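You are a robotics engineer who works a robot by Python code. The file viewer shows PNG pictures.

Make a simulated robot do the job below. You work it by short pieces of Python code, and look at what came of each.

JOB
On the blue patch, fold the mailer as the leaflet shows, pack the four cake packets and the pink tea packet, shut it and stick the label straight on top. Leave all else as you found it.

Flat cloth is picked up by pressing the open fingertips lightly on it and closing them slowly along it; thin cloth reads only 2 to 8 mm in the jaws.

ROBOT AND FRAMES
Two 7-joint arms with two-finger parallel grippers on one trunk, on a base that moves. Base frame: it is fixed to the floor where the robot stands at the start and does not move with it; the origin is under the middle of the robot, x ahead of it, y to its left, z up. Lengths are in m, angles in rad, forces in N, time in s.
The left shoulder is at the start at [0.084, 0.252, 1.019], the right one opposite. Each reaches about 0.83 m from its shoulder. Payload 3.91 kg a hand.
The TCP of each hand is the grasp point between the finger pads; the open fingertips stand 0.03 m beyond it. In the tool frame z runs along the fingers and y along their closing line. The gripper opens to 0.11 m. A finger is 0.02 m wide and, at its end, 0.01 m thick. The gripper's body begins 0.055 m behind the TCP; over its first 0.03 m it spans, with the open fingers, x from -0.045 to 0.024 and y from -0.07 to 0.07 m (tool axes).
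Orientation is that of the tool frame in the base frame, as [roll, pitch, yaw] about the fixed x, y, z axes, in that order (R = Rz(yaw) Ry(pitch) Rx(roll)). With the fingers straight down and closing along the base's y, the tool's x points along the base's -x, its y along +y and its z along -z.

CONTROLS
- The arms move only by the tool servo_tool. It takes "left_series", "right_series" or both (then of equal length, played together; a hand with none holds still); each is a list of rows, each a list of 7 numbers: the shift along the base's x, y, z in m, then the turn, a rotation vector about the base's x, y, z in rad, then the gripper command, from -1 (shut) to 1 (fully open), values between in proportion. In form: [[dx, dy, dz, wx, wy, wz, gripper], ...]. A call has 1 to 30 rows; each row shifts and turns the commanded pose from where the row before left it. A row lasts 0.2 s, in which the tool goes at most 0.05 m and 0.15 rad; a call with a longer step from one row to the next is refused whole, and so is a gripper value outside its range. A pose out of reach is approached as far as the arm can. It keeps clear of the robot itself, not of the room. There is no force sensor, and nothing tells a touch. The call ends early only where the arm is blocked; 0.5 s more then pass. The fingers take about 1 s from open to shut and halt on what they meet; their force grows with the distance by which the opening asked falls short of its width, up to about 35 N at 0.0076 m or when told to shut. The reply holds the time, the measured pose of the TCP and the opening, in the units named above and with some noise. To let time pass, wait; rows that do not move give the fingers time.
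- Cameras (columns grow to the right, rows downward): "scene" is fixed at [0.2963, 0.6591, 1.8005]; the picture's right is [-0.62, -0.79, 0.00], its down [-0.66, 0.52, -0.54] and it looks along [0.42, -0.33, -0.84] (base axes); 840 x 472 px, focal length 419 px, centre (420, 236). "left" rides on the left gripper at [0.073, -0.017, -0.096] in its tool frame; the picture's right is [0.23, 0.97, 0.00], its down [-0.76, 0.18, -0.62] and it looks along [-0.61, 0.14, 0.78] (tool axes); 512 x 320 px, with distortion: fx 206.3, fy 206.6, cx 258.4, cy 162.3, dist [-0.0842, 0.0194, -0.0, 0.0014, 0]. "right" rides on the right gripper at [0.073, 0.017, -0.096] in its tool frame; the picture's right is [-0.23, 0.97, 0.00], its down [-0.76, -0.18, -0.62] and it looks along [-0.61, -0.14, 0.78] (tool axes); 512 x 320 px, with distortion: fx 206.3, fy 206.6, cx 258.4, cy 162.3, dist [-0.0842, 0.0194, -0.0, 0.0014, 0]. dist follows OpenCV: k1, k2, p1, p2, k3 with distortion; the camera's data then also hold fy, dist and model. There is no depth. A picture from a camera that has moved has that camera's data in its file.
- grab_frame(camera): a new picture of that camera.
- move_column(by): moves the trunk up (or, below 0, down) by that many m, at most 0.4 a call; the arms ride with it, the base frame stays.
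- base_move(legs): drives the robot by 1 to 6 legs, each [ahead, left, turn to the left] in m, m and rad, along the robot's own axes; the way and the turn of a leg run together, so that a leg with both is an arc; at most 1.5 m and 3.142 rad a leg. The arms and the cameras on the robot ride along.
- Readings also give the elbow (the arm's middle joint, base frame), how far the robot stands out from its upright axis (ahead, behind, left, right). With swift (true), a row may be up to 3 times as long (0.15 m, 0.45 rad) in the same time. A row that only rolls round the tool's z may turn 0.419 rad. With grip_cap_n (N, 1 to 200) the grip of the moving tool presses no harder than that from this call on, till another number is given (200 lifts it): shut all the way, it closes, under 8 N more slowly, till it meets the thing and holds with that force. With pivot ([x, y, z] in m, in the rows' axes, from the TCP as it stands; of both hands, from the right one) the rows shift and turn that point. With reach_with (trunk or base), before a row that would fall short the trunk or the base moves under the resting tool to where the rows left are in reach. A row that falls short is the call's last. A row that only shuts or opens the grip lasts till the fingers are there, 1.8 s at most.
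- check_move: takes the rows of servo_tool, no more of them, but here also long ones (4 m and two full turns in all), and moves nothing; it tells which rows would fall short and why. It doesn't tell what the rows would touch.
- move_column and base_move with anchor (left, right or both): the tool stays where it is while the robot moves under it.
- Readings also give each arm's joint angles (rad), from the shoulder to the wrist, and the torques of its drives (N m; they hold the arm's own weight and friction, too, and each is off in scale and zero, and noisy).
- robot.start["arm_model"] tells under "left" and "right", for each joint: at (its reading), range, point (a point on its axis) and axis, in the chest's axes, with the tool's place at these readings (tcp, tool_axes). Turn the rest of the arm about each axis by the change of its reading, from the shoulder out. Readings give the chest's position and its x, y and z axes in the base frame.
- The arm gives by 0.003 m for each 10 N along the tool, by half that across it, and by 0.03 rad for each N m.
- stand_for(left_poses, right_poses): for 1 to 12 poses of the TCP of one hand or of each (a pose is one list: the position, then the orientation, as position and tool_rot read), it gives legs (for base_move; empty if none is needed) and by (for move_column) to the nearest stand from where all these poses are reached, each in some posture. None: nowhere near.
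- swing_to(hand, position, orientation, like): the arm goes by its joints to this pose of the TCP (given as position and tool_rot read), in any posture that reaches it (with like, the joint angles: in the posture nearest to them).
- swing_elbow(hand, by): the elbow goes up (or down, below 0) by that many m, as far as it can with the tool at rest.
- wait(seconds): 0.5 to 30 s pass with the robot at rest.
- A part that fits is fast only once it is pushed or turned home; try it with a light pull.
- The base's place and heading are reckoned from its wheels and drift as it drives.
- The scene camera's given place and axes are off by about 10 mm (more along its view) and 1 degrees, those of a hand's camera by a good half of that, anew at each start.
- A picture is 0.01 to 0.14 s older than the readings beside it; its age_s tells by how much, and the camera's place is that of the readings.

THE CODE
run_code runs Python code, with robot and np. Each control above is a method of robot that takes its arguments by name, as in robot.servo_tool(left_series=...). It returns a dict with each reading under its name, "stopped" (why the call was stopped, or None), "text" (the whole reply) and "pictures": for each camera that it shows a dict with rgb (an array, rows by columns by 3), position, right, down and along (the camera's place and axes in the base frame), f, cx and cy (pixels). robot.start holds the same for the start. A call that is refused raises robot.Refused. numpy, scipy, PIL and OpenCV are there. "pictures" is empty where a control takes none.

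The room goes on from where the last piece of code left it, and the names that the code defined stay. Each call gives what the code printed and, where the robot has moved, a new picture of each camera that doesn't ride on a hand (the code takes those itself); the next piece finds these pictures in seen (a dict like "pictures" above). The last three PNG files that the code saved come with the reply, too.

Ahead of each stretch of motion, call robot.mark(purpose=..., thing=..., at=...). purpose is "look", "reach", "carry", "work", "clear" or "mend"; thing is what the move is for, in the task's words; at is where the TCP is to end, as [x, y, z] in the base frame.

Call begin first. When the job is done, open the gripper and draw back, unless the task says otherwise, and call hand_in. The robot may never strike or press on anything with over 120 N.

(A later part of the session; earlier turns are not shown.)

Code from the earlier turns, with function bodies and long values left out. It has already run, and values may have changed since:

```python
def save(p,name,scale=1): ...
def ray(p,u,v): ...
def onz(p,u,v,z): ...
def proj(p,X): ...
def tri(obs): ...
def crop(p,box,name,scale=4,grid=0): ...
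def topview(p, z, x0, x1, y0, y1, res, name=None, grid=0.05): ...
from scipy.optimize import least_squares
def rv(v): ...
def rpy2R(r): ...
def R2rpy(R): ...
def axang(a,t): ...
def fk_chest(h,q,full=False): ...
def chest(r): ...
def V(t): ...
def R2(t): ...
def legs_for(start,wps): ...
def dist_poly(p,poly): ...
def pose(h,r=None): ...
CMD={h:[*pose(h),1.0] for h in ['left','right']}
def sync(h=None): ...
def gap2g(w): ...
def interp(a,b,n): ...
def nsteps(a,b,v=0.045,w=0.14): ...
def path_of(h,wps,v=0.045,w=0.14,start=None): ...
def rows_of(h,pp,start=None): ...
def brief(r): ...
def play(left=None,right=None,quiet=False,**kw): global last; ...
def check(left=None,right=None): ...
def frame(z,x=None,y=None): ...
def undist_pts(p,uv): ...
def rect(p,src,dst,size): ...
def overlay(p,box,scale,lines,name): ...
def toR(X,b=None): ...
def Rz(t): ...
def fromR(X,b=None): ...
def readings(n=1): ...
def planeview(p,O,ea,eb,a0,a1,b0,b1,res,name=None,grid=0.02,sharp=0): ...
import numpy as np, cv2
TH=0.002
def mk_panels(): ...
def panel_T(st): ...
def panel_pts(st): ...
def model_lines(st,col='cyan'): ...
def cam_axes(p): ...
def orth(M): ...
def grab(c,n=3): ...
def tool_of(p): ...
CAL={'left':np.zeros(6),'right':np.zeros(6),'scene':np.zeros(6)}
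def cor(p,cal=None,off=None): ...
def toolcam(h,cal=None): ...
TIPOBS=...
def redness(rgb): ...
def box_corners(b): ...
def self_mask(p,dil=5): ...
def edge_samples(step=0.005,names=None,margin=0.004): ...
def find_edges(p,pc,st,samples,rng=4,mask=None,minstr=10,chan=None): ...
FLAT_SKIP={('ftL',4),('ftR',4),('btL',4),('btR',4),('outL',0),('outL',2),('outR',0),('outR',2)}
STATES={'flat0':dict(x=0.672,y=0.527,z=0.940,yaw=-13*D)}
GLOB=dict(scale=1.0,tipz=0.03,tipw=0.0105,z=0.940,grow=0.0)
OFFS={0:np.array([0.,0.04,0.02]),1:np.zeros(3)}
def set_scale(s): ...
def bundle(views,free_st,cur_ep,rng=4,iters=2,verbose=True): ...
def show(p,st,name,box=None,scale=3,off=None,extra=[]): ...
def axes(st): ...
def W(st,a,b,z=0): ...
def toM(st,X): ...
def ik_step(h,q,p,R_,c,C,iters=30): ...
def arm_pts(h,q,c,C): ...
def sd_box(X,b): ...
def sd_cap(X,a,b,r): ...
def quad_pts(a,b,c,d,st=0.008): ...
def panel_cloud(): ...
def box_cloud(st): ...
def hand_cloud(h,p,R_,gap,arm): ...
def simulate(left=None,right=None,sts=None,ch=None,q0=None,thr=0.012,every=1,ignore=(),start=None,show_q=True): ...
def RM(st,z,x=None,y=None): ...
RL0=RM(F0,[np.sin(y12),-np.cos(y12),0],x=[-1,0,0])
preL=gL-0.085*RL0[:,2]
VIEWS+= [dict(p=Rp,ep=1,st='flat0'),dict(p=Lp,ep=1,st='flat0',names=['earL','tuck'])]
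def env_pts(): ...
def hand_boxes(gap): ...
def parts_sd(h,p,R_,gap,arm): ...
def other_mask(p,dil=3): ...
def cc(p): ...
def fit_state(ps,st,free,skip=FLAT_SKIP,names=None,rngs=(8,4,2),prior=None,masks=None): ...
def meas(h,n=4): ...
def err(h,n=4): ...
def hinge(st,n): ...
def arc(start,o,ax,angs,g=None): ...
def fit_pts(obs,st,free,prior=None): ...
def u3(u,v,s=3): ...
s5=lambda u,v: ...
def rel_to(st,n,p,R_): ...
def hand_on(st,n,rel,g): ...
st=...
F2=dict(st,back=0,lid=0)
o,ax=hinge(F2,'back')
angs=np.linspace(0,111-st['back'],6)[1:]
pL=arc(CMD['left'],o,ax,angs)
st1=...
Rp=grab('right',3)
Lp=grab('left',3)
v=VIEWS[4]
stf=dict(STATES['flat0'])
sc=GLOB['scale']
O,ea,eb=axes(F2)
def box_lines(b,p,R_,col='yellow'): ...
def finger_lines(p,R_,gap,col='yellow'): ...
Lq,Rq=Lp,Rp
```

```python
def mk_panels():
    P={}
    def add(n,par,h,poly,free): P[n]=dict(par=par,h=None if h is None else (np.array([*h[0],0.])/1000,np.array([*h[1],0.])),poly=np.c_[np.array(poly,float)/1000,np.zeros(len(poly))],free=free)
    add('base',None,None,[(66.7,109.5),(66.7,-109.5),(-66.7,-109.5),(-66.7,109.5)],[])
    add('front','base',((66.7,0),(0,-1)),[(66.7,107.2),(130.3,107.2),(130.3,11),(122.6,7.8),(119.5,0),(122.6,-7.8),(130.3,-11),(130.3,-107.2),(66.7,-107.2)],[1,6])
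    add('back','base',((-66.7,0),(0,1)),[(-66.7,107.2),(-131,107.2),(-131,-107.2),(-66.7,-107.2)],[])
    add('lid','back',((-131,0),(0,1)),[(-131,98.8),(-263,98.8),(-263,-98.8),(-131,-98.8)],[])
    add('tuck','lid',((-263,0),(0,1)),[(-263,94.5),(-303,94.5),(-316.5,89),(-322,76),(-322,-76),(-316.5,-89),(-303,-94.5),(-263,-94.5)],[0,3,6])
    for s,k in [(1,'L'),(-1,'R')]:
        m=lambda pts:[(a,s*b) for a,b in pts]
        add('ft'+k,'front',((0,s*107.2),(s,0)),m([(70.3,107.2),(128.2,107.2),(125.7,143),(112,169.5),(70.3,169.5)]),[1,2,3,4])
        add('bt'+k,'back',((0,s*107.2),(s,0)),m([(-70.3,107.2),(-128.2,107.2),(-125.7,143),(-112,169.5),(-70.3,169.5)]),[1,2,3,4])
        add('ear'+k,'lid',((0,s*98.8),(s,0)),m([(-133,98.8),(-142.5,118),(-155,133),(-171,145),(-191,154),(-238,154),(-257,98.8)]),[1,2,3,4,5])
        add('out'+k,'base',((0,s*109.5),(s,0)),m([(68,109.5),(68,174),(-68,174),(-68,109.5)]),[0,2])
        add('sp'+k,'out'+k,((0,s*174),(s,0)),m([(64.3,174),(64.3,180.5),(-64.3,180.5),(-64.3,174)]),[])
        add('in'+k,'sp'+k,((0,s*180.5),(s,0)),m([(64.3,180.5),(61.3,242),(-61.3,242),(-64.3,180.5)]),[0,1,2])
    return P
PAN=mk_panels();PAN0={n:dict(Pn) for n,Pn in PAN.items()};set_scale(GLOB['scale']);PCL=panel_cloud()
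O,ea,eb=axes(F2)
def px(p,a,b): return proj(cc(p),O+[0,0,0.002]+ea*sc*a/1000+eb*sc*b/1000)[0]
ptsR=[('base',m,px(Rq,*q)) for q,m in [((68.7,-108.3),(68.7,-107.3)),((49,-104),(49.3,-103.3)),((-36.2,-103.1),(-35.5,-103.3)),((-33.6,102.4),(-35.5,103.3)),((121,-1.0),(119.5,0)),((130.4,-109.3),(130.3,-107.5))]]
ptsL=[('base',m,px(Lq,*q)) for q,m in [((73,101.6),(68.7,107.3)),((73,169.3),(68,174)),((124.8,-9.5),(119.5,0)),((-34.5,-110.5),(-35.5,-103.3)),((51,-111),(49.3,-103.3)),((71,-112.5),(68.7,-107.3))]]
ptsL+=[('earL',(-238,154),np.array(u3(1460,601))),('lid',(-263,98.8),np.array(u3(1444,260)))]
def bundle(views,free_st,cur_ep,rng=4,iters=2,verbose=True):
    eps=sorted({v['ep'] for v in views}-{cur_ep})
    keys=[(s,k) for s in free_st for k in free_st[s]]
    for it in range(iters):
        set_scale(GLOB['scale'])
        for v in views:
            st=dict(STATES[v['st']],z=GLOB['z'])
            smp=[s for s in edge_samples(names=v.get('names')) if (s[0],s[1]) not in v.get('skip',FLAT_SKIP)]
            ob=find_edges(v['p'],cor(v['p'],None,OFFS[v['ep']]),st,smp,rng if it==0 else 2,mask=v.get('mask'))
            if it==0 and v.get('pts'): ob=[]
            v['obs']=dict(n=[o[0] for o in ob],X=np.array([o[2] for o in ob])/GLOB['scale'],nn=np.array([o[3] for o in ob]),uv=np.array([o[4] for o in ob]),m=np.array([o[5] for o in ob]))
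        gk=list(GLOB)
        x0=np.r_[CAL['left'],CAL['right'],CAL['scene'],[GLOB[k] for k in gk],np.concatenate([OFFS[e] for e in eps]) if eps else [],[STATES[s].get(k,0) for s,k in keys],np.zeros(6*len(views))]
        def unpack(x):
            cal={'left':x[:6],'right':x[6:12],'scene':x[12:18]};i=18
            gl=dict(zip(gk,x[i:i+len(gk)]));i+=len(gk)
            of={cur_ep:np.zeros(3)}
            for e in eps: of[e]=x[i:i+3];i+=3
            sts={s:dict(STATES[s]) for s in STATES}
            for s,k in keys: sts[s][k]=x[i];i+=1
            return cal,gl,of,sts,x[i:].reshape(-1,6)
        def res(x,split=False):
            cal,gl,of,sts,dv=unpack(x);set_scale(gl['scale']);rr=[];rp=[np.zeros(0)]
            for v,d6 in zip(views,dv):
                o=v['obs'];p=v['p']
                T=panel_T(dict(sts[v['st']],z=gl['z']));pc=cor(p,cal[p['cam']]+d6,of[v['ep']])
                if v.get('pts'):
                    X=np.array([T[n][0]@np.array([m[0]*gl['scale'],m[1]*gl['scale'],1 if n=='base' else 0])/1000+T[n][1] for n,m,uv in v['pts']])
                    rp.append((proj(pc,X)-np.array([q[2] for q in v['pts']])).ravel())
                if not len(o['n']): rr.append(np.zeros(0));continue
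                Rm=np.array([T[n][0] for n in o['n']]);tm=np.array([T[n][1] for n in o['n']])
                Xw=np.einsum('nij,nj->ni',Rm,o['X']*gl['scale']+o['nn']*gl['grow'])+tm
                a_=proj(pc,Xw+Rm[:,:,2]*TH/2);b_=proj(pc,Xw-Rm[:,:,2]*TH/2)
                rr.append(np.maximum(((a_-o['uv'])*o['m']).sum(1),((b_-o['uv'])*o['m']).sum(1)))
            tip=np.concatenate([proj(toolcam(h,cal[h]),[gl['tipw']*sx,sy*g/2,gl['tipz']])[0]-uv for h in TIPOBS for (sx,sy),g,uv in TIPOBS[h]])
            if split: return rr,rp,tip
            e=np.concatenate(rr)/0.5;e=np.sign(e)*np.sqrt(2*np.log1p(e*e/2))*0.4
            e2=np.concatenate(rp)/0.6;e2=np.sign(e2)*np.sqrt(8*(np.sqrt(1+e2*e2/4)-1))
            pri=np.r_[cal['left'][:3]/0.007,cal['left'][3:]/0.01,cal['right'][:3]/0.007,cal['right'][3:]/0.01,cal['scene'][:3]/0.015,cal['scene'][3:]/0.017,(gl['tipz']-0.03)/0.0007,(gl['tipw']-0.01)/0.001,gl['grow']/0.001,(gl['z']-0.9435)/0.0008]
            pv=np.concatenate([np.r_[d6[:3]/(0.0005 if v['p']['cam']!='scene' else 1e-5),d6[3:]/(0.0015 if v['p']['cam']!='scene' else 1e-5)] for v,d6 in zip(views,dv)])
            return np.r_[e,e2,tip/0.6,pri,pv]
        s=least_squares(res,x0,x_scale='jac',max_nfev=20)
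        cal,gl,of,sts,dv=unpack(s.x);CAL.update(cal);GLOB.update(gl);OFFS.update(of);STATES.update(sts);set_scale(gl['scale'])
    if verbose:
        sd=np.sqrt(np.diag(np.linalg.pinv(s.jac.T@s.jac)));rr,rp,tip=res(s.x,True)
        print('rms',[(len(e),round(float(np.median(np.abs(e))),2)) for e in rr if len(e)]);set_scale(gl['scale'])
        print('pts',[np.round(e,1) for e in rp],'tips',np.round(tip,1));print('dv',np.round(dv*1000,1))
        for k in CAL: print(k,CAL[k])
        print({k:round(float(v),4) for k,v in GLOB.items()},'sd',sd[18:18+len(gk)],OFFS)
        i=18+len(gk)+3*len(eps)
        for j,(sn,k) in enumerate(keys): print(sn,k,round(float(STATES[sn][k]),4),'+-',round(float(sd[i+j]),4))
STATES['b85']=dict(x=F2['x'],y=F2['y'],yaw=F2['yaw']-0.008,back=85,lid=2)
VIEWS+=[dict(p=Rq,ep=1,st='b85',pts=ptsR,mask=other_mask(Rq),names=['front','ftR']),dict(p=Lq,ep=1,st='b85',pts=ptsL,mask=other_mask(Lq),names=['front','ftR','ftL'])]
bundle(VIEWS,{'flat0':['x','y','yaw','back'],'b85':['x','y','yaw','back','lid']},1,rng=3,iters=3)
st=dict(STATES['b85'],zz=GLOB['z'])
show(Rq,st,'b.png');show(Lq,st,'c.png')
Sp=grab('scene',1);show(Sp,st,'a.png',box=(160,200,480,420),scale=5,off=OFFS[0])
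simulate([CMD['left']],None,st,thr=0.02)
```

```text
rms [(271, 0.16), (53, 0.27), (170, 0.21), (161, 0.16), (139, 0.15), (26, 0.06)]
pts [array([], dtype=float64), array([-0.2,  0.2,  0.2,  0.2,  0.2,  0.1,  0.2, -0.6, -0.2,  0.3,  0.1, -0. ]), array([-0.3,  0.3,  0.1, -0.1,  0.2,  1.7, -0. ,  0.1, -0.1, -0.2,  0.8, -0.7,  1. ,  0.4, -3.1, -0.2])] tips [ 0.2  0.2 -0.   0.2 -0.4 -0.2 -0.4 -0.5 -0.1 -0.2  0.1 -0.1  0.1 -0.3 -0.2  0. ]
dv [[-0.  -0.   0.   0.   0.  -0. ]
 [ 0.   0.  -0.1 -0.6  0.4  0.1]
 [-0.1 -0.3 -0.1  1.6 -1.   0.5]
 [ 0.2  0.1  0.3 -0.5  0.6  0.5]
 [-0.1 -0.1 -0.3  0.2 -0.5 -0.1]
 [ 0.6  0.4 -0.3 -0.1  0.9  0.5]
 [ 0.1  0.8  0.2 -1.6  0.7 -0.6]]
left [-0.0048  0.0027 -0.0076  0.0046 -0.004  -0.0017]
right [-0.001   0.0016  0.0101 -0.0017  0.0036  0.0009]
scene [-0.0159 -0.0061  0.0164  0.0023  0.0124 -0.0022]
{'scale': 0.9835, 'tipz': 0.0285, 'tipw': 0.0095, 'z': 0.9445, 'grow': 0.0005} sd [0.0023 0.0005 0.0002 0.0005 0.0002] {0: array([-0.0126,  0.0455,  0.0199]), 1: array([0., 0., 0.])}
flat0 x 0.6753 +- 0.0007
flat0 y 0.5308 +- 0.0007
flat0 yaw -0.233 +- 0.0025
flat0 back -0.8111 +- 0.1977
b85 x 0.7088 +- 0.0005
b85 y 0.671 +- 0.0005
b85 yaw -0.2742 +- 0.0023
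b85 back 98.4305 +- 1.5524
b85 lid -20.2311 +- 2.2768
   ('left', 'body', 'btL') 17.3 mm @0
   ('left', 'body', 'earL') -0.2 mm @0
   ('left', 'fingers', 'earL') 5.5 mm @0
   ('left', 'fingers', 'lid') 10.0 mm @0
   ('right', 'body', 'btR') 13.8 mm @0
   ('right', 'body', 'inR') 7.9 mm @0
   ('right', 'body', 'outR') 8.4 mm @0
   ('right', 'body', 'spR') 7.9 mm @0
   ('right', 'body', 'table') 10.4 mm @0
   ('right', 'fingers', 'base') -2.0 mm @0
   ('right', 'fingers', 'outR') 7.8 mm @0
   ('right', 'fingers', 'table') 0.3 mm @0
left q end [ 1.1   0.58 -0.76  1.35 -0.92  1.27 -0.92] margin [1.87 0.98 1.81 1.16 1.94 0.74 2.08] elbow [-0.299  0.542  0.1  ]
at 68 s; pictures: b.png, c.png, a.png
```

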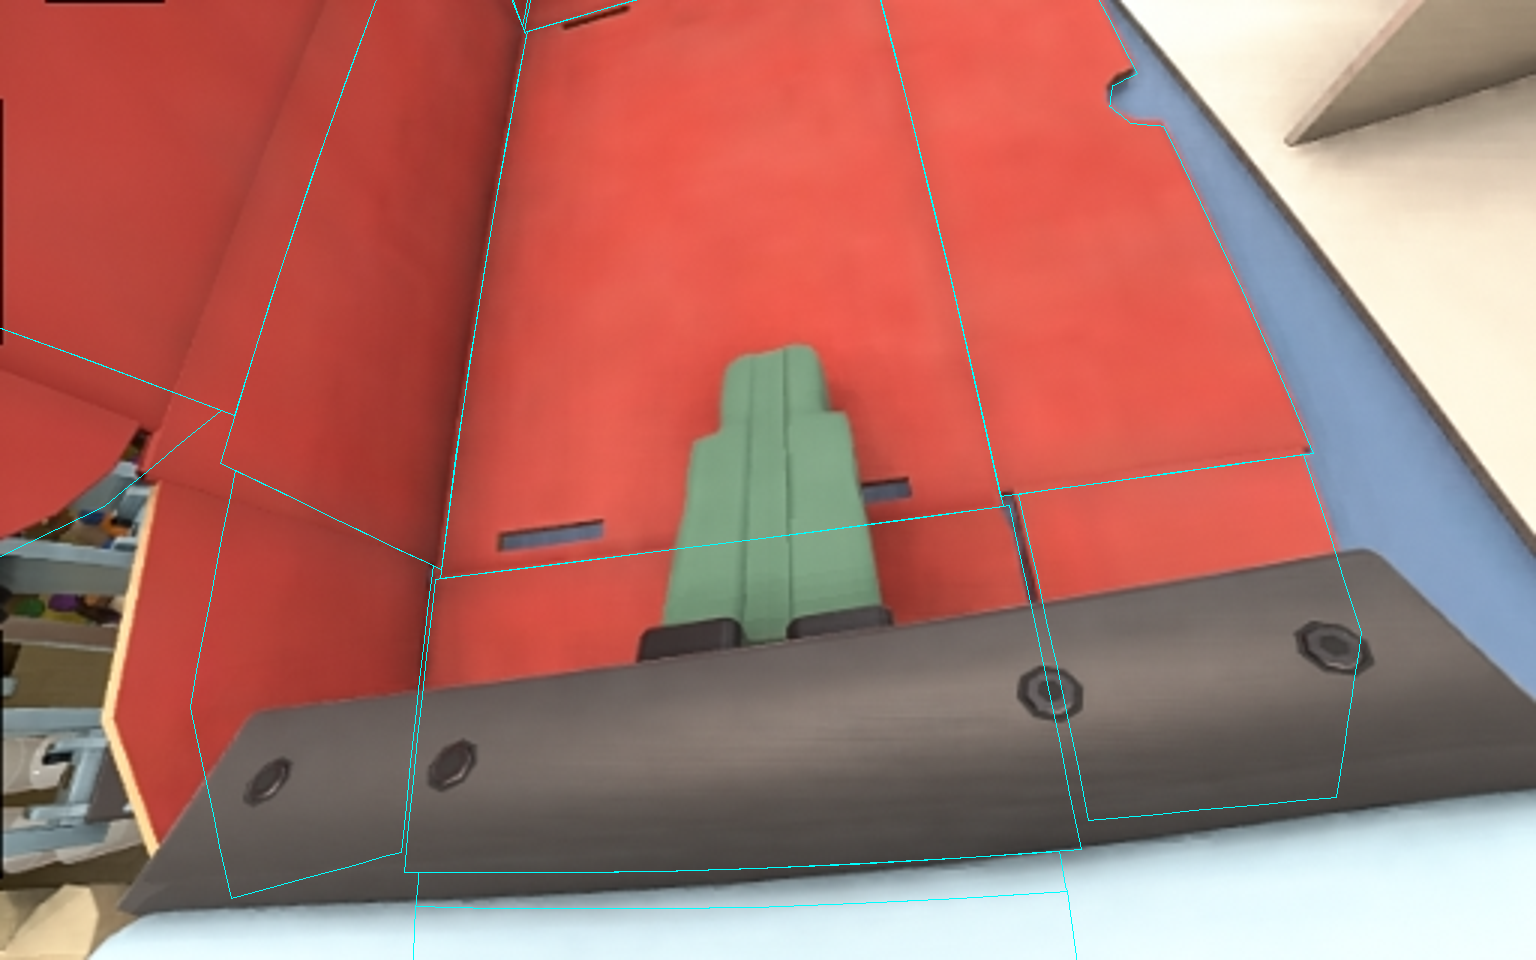

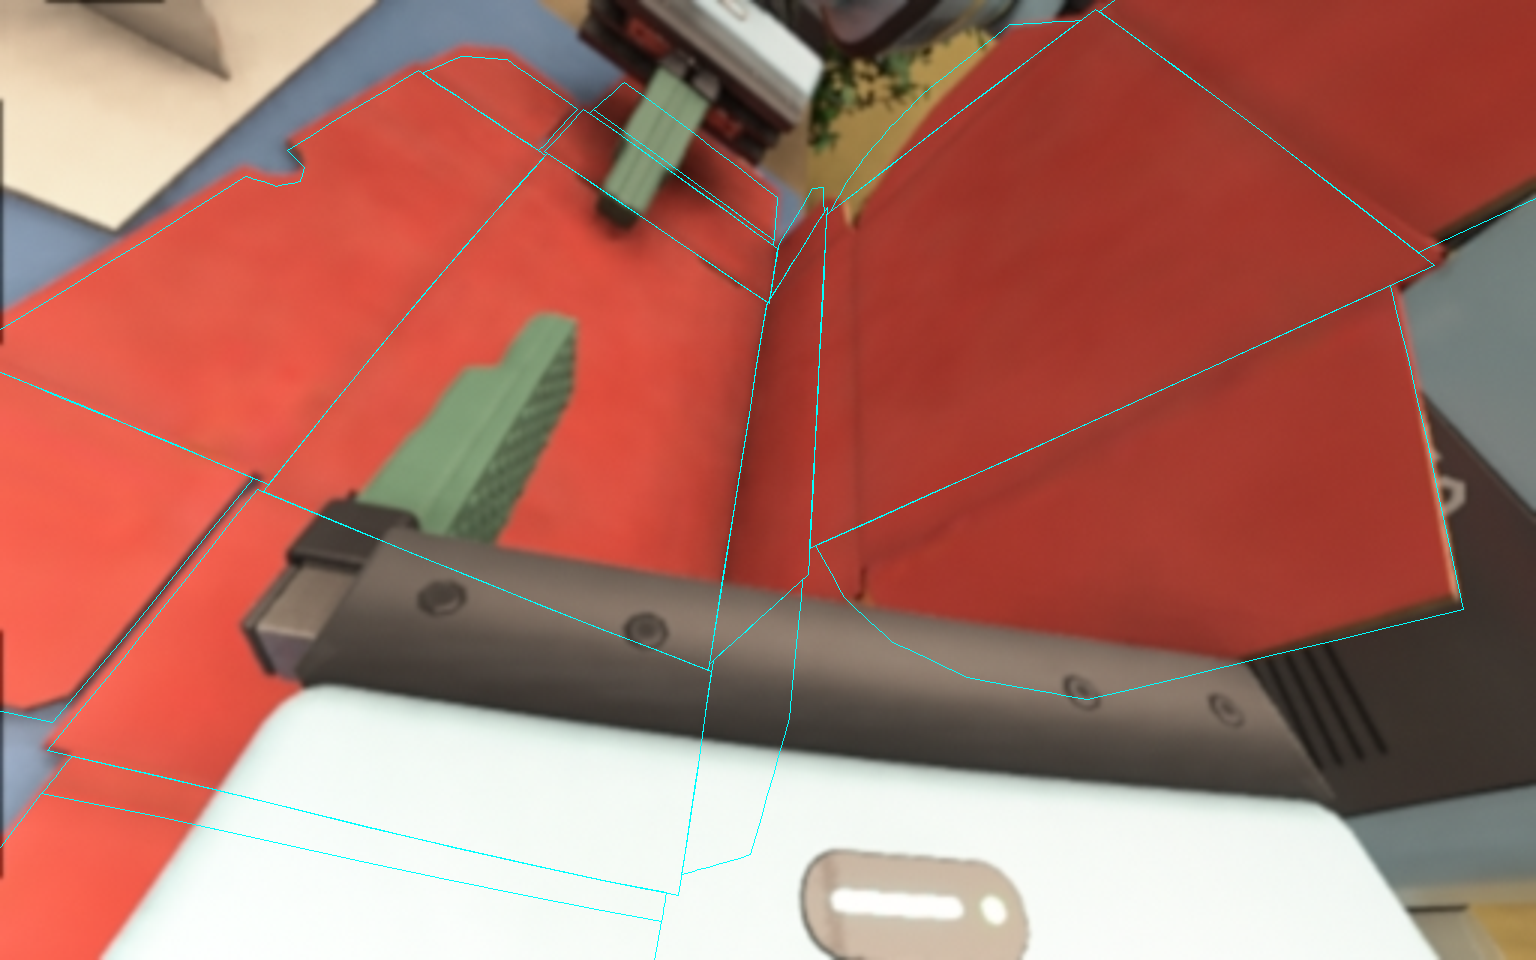

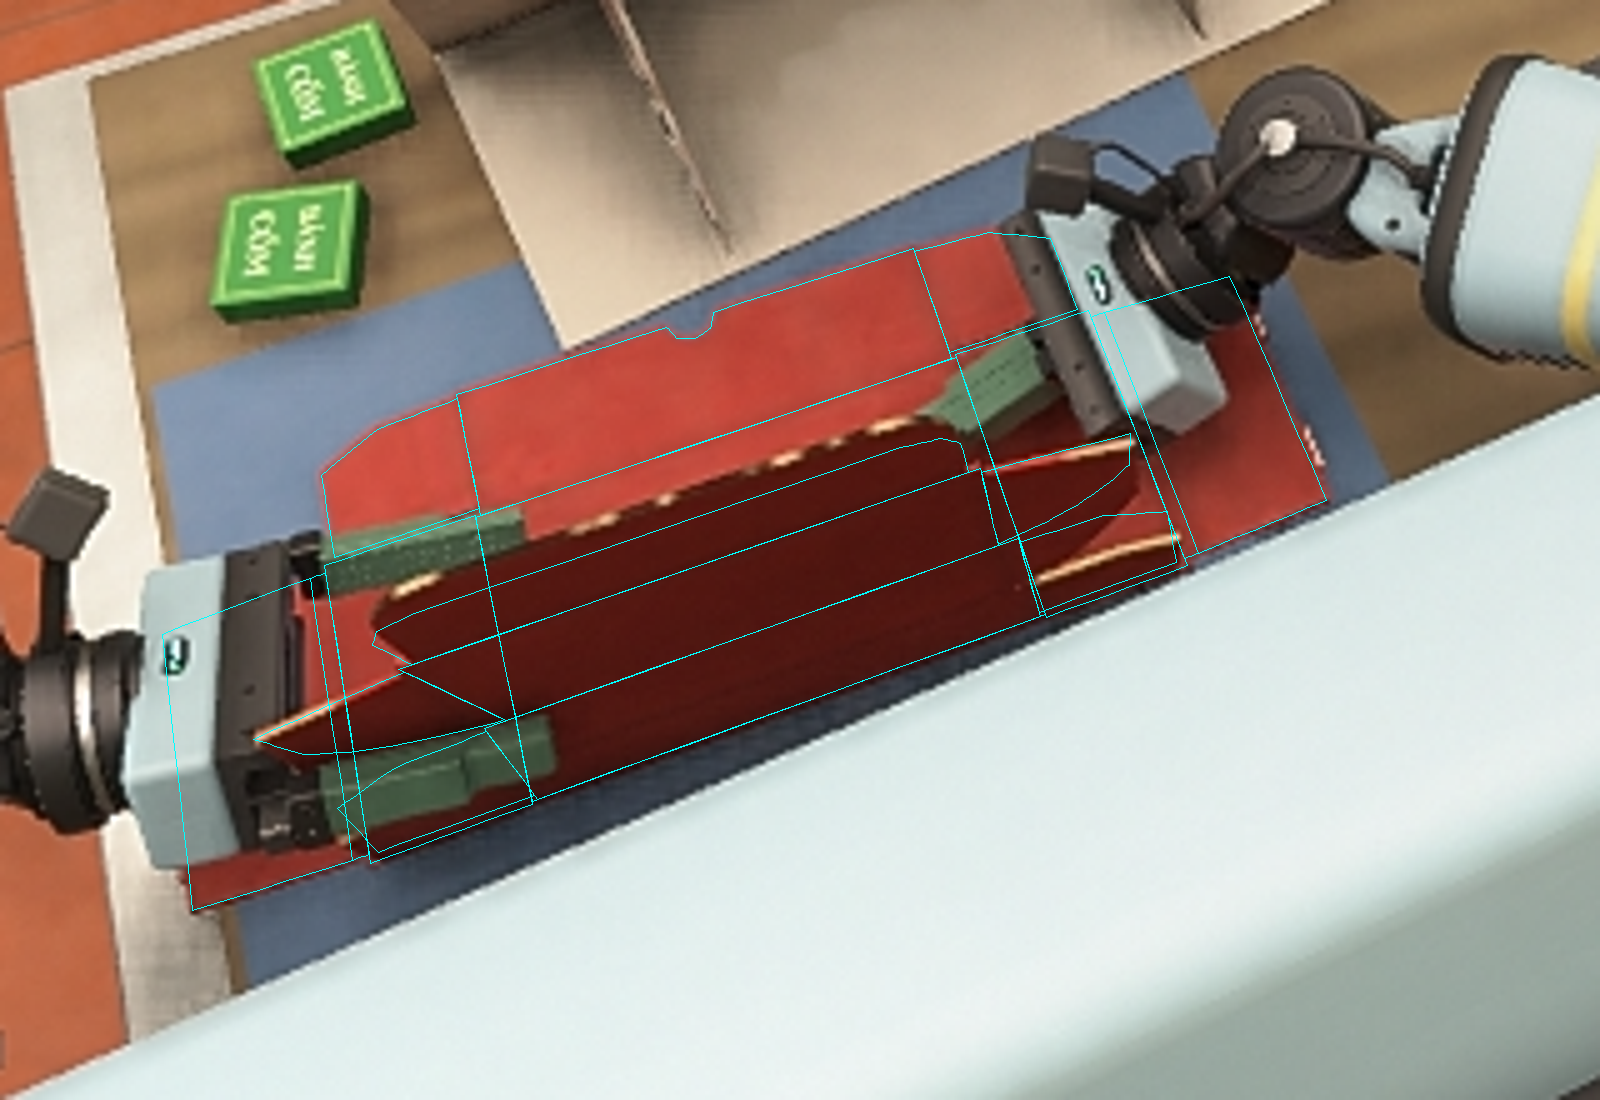

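```python
ptsR+=[('back',(-131,-107.2),np.array(u3(143,476))),('btR',(-125.7,-143),np.array(u3(108,720)))]
VIEWS[-1]['pts']=ptsL[:6]
STATES['b85'].update(back=85,lid=0)
bundle(VIEWS,{'flat0':['x','y','yaw','back'],'b85':['x','y','yaw','back','front','roll']},1,rng=3,iters=3)
st=dict(STATES['b85'],zz=GLOB['z'])
st=fit_pts([(Lq,n,m,uv) for n,m,uv in ptsL[6:]]+[(Sp,'earL',(-238,154),s5(256,740)),(Sp,'earR',(-238,-154),s5(1133,440)),(Sp,'tuck',(-322,76),s5(398,594))],st,['lid','tuck','earL','earR'])
show(Rq,st,'b.png');show(Lq,st,'c.png')
show(Sp,st,'a.png',box=(160,200,480,420),scale=5,off=OFFS[0])
simulate([CMD['left']],None,st,thr=0.02)
```

```text
rms [(271, 0.16), (53, 0.31), (170, 0.2), (161, 0.16), (139, 0.14)]
pts [array([], dtype=float64), array([ 0. ,  0.5,  0.3,  0.5, -0. ,  0.7, -0.3, -0.6, -0.2,  0.2,  0.6,  0. , -0.7,  0.3,  0.7, -1.8]), array([-0.3,  0.3,  0.1,  0.1,  0.2,  1.7, -0.1,  0.2, -0.2, -0.1,  0.7, -0.7])] tips [ 0.1  0.2 -0.1  0.3 -0.3 -0.2 -0.4 -0.5 -0.1 -0.3  0.1 -0.1  0.1 -0.2 -0.2  0.1]
dv [[-0.  -0.   0.   0.   0.  -0. ]
 [ 0.   0.  -0.1 -0.7  0.5  0.2]
 [-0.1 -0.2 -0.1  1.3 -1.1  0.5]
 [ 0.2  0.1  0.3 -0.7  0.5  0.5]
 [-0.1 -0.1 -0.4  0.3 -0.7 -0.3]
 [ 0.6  0.4 -0.1  0.   1.2  0.7]
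 [ 0.1  0.8  0.3 -1.2  0.8 -0.8]]
left [-0.0049  0.0027 -0.0074  0.0053 -0.0034 -0.0022]
right [-0.0012  0.0015  0.0104 -0.0014  0.0044  0.001 ]
scene [-0.0154 -0.0057  0.0165  0.0025  0.0124 -0.0023]
{'scale': 0.9831, 'tipz': 0.0287, 'tipw': 0.0095, 'z': 0.9446, 'grow': 0.0005} sd [0.0025 0.0005 0.0002 0.0005 0.0002] {0: array([-0.012 ,  0.0459,  0.02  ]), 1: array([0., 0., 0.])}
flat0 x 0.6754 +- 0.0007
flat0 y 0.5311 +- 0.0007
flat0 yaw -0.2329 +- 0.0025
flat0 back -0.8604 +- 0.1964
b85 x 0.7087 +- 0.0005
b85 y 0.6708 +- 0.0005
b85 yaw -0.2728 +- 0.0024
b85 back 84.847 +- 0.7284
b85 front 1281889314.5691 +- 0.0
b85 roll 0.0004 +- 0.0031
res [10.2 -0.2  4.1 -0.3 -0.7 -0.4  0.4 -0.1  2.3 -0.2]
lid=-0.5760±0.3309, tuck=0.5412±1.9680, earL=3.6371±0.9713, earR=0.1747±2.1228
  centre in F0 [ -0.3132 143.1518   0.    ] yaw -2.3536222013298342
   ('left', 'body', 'earL') 0.4 mm @0
   ('left', 'fingers', 'earL') 1.2 mm @0
   ('left', 'fingers', 'lid') 1.7 mm @0
   ('right', 'body', 'inR') 8.0 mm @0
   ('right', 'body', 'outR') 8.4 mm @0
   ('right', 'body', 'spR') 8.0 mm @0
   ('right', 'body', 'table') 10.4 mm @0
   ('right', 'fingers', 'base') -1.9 mm @0
   ('right', 'fingers', 'outR') 7.8 mm @0
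   ('right', 'fingers', 'table') 0.3 mm @0
left q end [ 1.1   0.58 -0.76  1.35 -0.92  1.27 -0.92] margin [1.87 0.98 1.81 1.16 1.94 0.74 2.08] elbow [-0.299  0.542  0.1  ]
at 68 s; pictures: b.png, c.png, a.png
```

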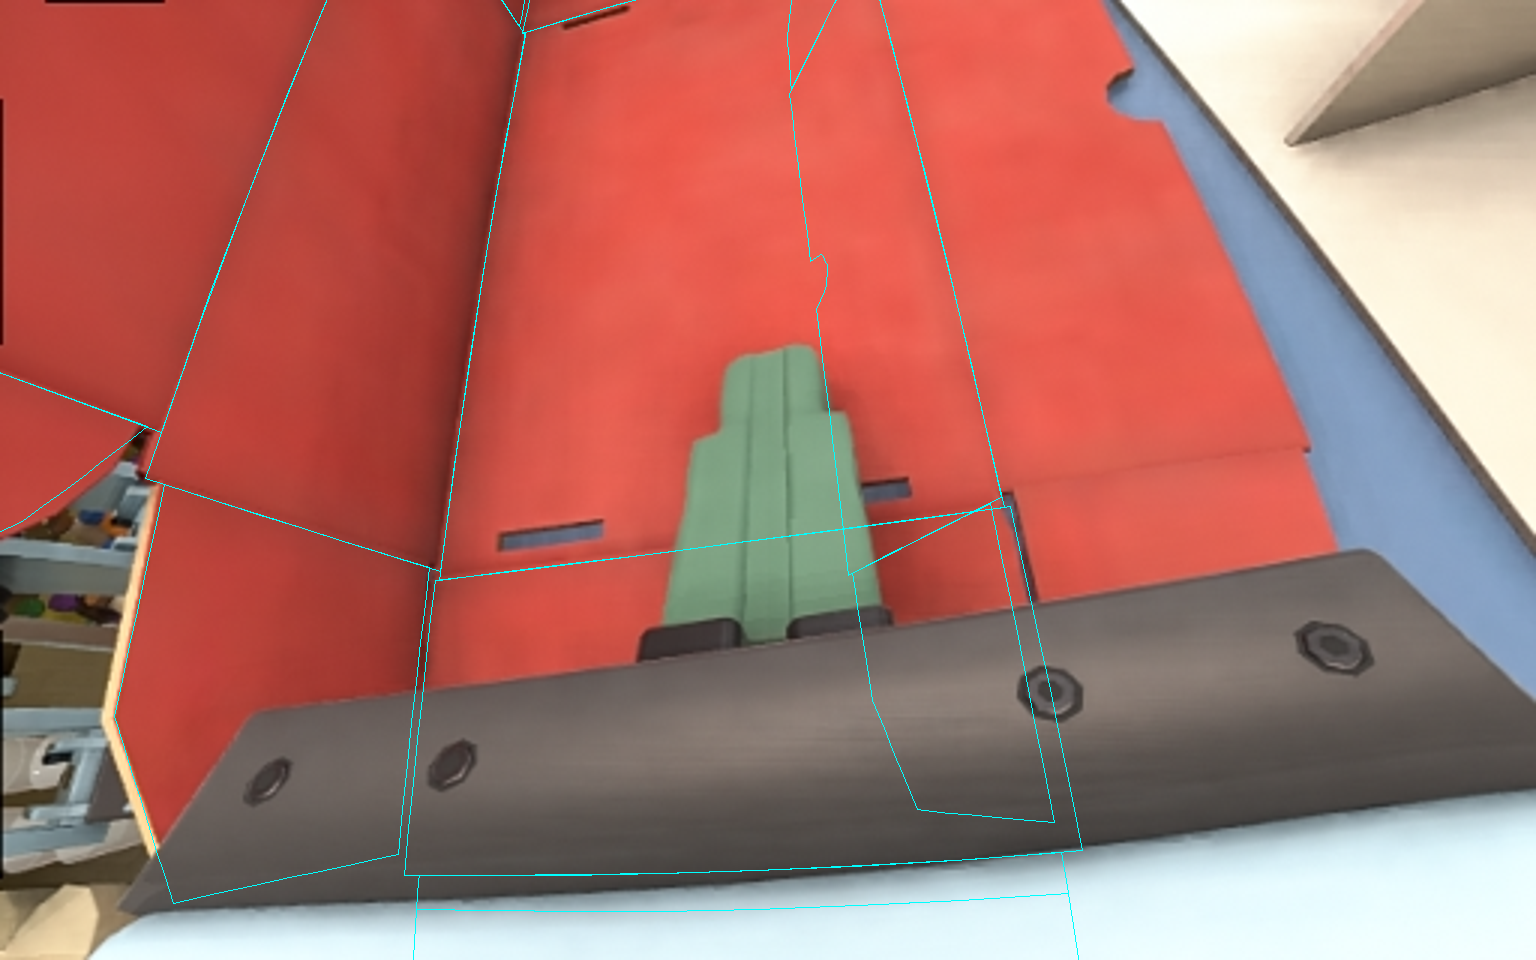

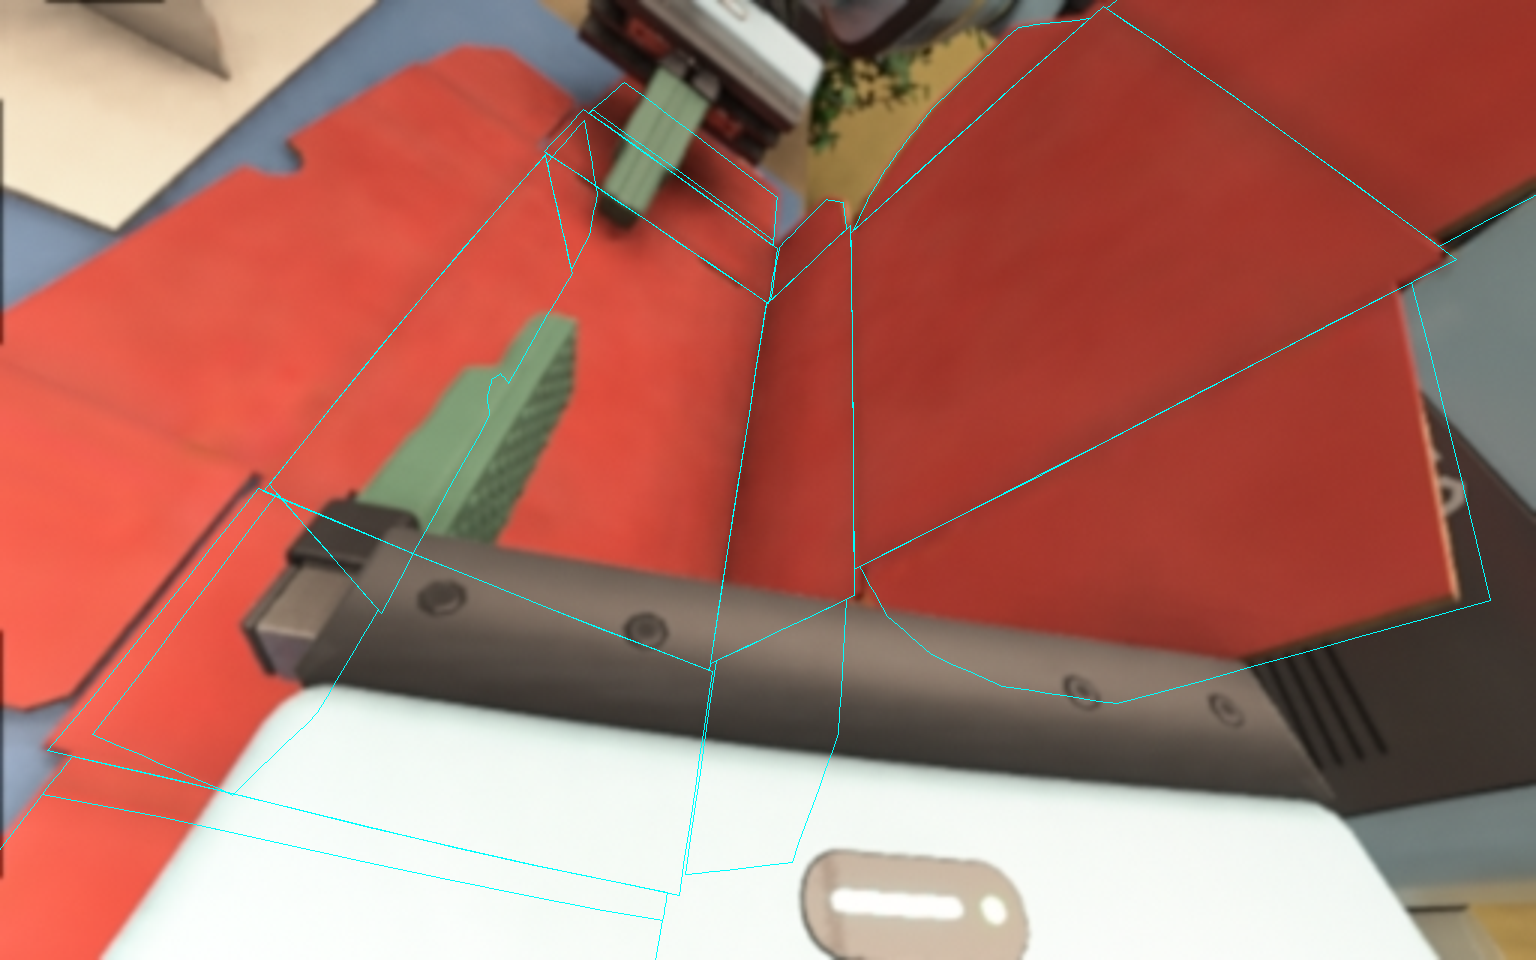

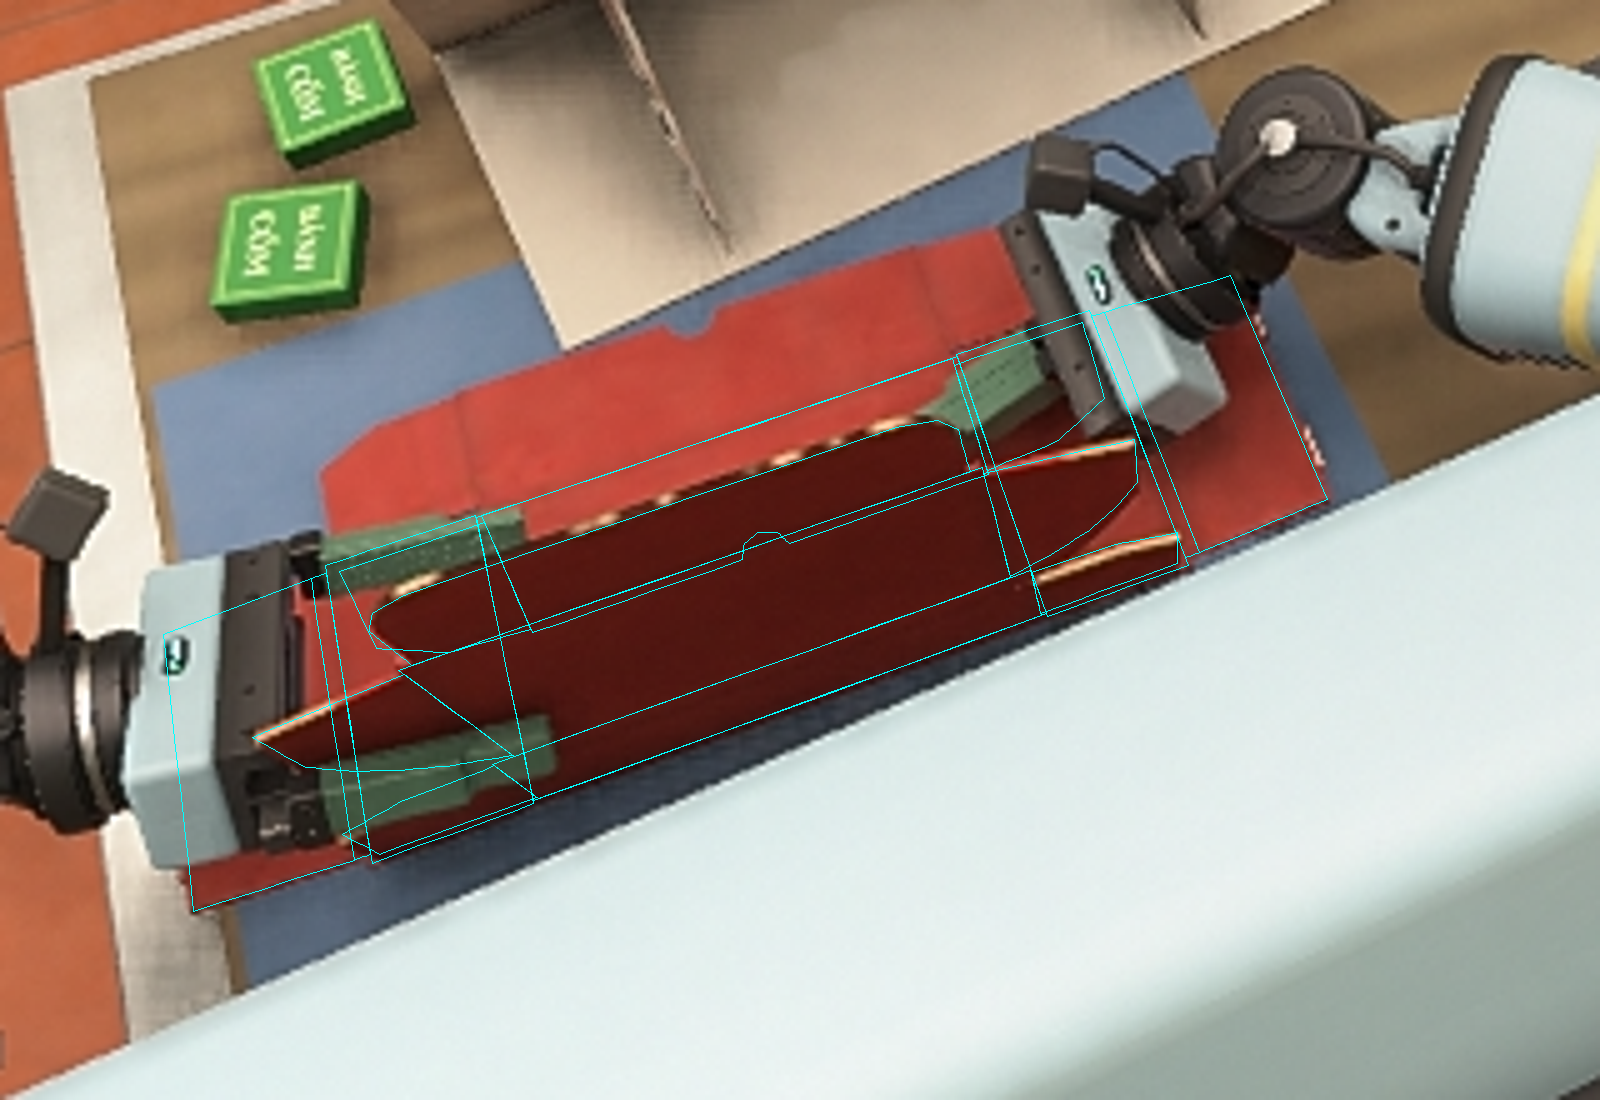

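```python
STATES['b85']['front']=0;st['front']=0;st['roll']=0;st['earL']=0;st['earR']=0;st['tuck']=0;st['lid']=0
ST=dict(st)
o,ax=hinge(ST,'back')
pL=arc(CMD['left'],o,ax,[-5,-10])
play(pL)
Rp=grab('right',3);Lp=grab('left',2)
st=fit_state([Rp],dict(ST,back=80),['back'],names=['btR','earR'],rngs=(12,6,3))
show(Rp,st,'b.png');show(Lp,st,'c.png')
simulate([CMD['left']],None,st,thr=0.02,show_q=False)
```

```text
t=68.5 stopped=None
 left p=[0.6897 0.7842 1.0394] err(mm)=[-0.3  0.1 -0.8] rot_err=[-0.001  0.002  0.001] gap=0.1096 q=[ 1.03  0.63 -0.72  1.48 -0.95  1.2  -1.03] tq=[11.2  3.2  8.9  4.7  1.4 -0.3  0. ]
 right p=[0.7044 0.5633 0.9696] err(mm)=[ 0.9 -0.1  4.9] rot_err=[ 0.011 -0.005  0.006] gap=0.0001 q=[ 1.6   0.62 -1.67  1.27 -0.56  0.82 -1.49] tq=[14.7 -0.7  2.8 -1.6 -0.8 -0.1 -0.1]
 left joints allow a turn about the tool's z of: [2.094, -5.061]
fit [(12, 0.61)] back=76.7150±0.4680
  centre in F0 [ -0.3132 143.1518   0.    ] yaw -2.3536222013298342
   ('left', 'body', 'earL') 0.3 mm @0
   ('left', 'fingers', 'earL') 3.5 mm @0
   ('left', 'fingers', 'lid') 6.0 mm @0
   ('right', 'body', 'inR') 7.9 mm @0
   ('right', 'body', 'outR') 8.3 mm @0
   ('right', 'body', 'spR') 7.9 mm @0
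   ('right', 'body', 'table') 10.4 mm @0
   ('right', 'fingers', 'base') -1.9 mm @0
   ('right', 'fingers', 'outR') 7.8 mm @0
   ('right', 'fingers', 'table') 0.3 mm @0
at 69 s; pictures: scene, b.png, c.png
```

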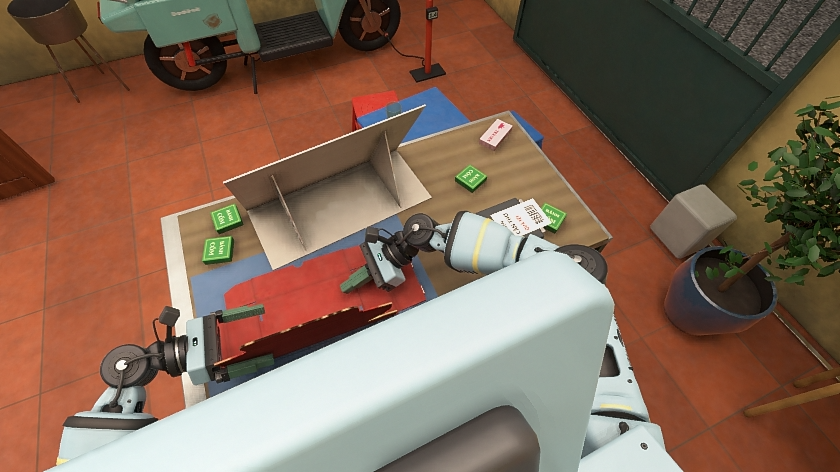

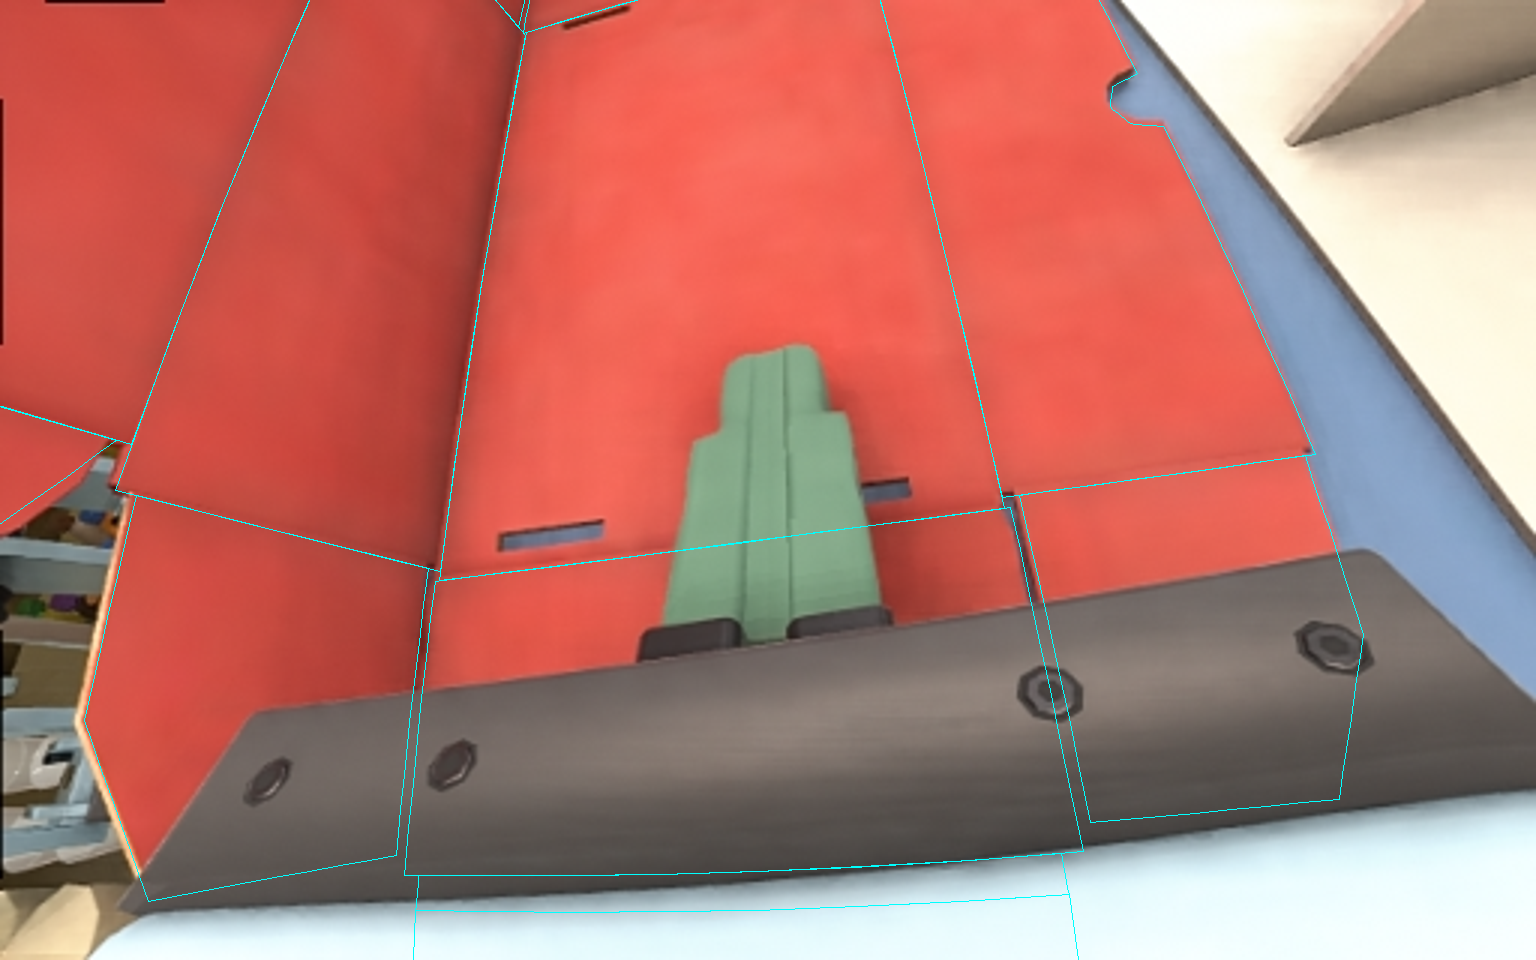

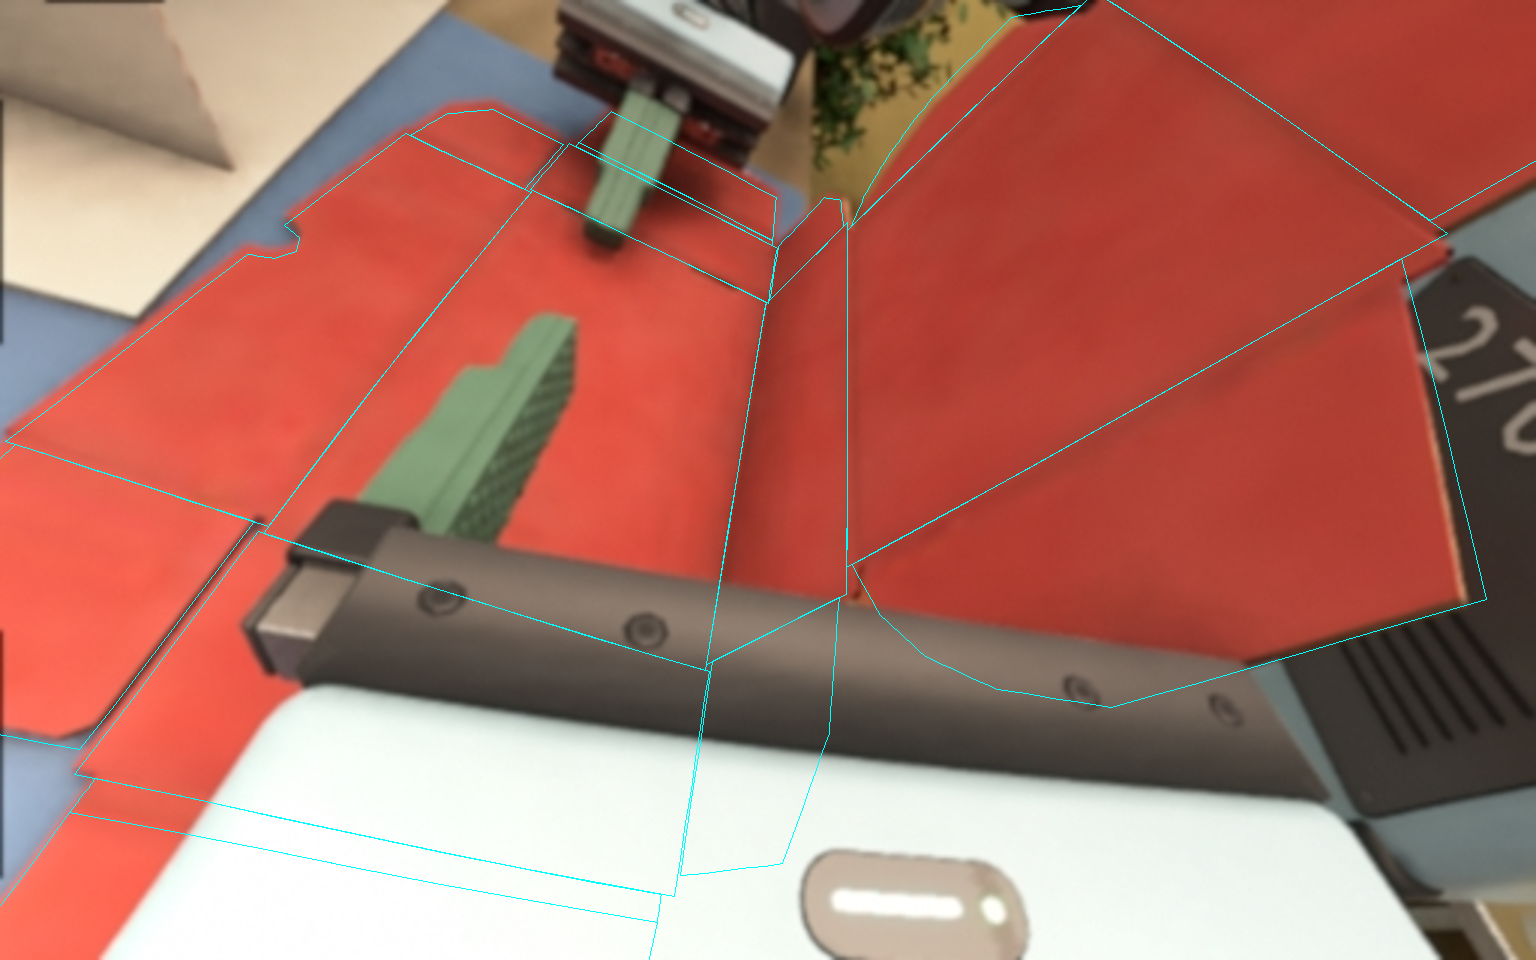

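```python
pL=arc([CMD['left'][0]+0.005*ax,CMD['left'][1],1.0],o,ax,[-7,-14,-21])
play(pL)
Rp=grab('right',3);Lp=grab('left',2)
st=fit_state([Rp],dict(ST,back=62),['back'],names=['btR','earR'],rngs=(14,6,3))
show(Rp,st,'b.png');show(Lp,st,'c.png')
simulate([CMD['left']],None,st,thr=0.03,show_q=False)
```

```text
t=69.5 stopped=None
 left p=[0.6586 0.7984 1.0405] err(mm)=[1.  0.  0.5] rot_err=[-0.002 -0.007 -0.005] gap=0.1096 q=[ 0.88  0.7  -0.62  1.69 -1.01  1.1  -1.32] tq=[ 9.6  3.6  8.4  4.7  1.1 -0.4 -0.1]
 right p=[0.7043 0.5633 0.9696] err(mm)=[ 0.8 -0.1  4.9] rot_err=[ 0.011 -0.005  0.006] gap=0.0001 q=[ 1.6   0.62 -1.67  1.27 -0.56  0.82 -1.49] tq=[14.2 -0.7  2.4 -1.1 -0.9 -0.2 -0.2]
 left joints allow a turn about the tool's z of: [1.745, -5.585]
fit [(12, 0.32)] back=67.3212±1.1257
  centre in F0 [ -0.3132 143.1518   0.    ] yaw -2.3536222013298342
   ('left', 'body', 'btL') 19.8 mm @0
   ('left', 'body', 'earL') 6.1 mm @0
   ('left', 'fingers', 'earL') 29.3 mm @0
   ('right', 'body', 'ftR') 25.9 mm @0
   ('right', 'body', 'inR') 7.9 mm @0
   ('right', 'body', 'outR') 8.3 mm @0
   ('right', 'body', 'spR') 7.9 mm @0
   ('right', 'body', 'table') 10.4 mm @0
   ('right', 'fingers', 'base') -1.9 mm @0
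   ('right', 'fingers', 'front') 27.8 mm @0
   ('right', 'fingers', 'outR') 7.8 mm @0
   ('right', 'fingers', 'table') 0.3 mm @0
at 70 s; pictures: scene, b.png, c.png
```

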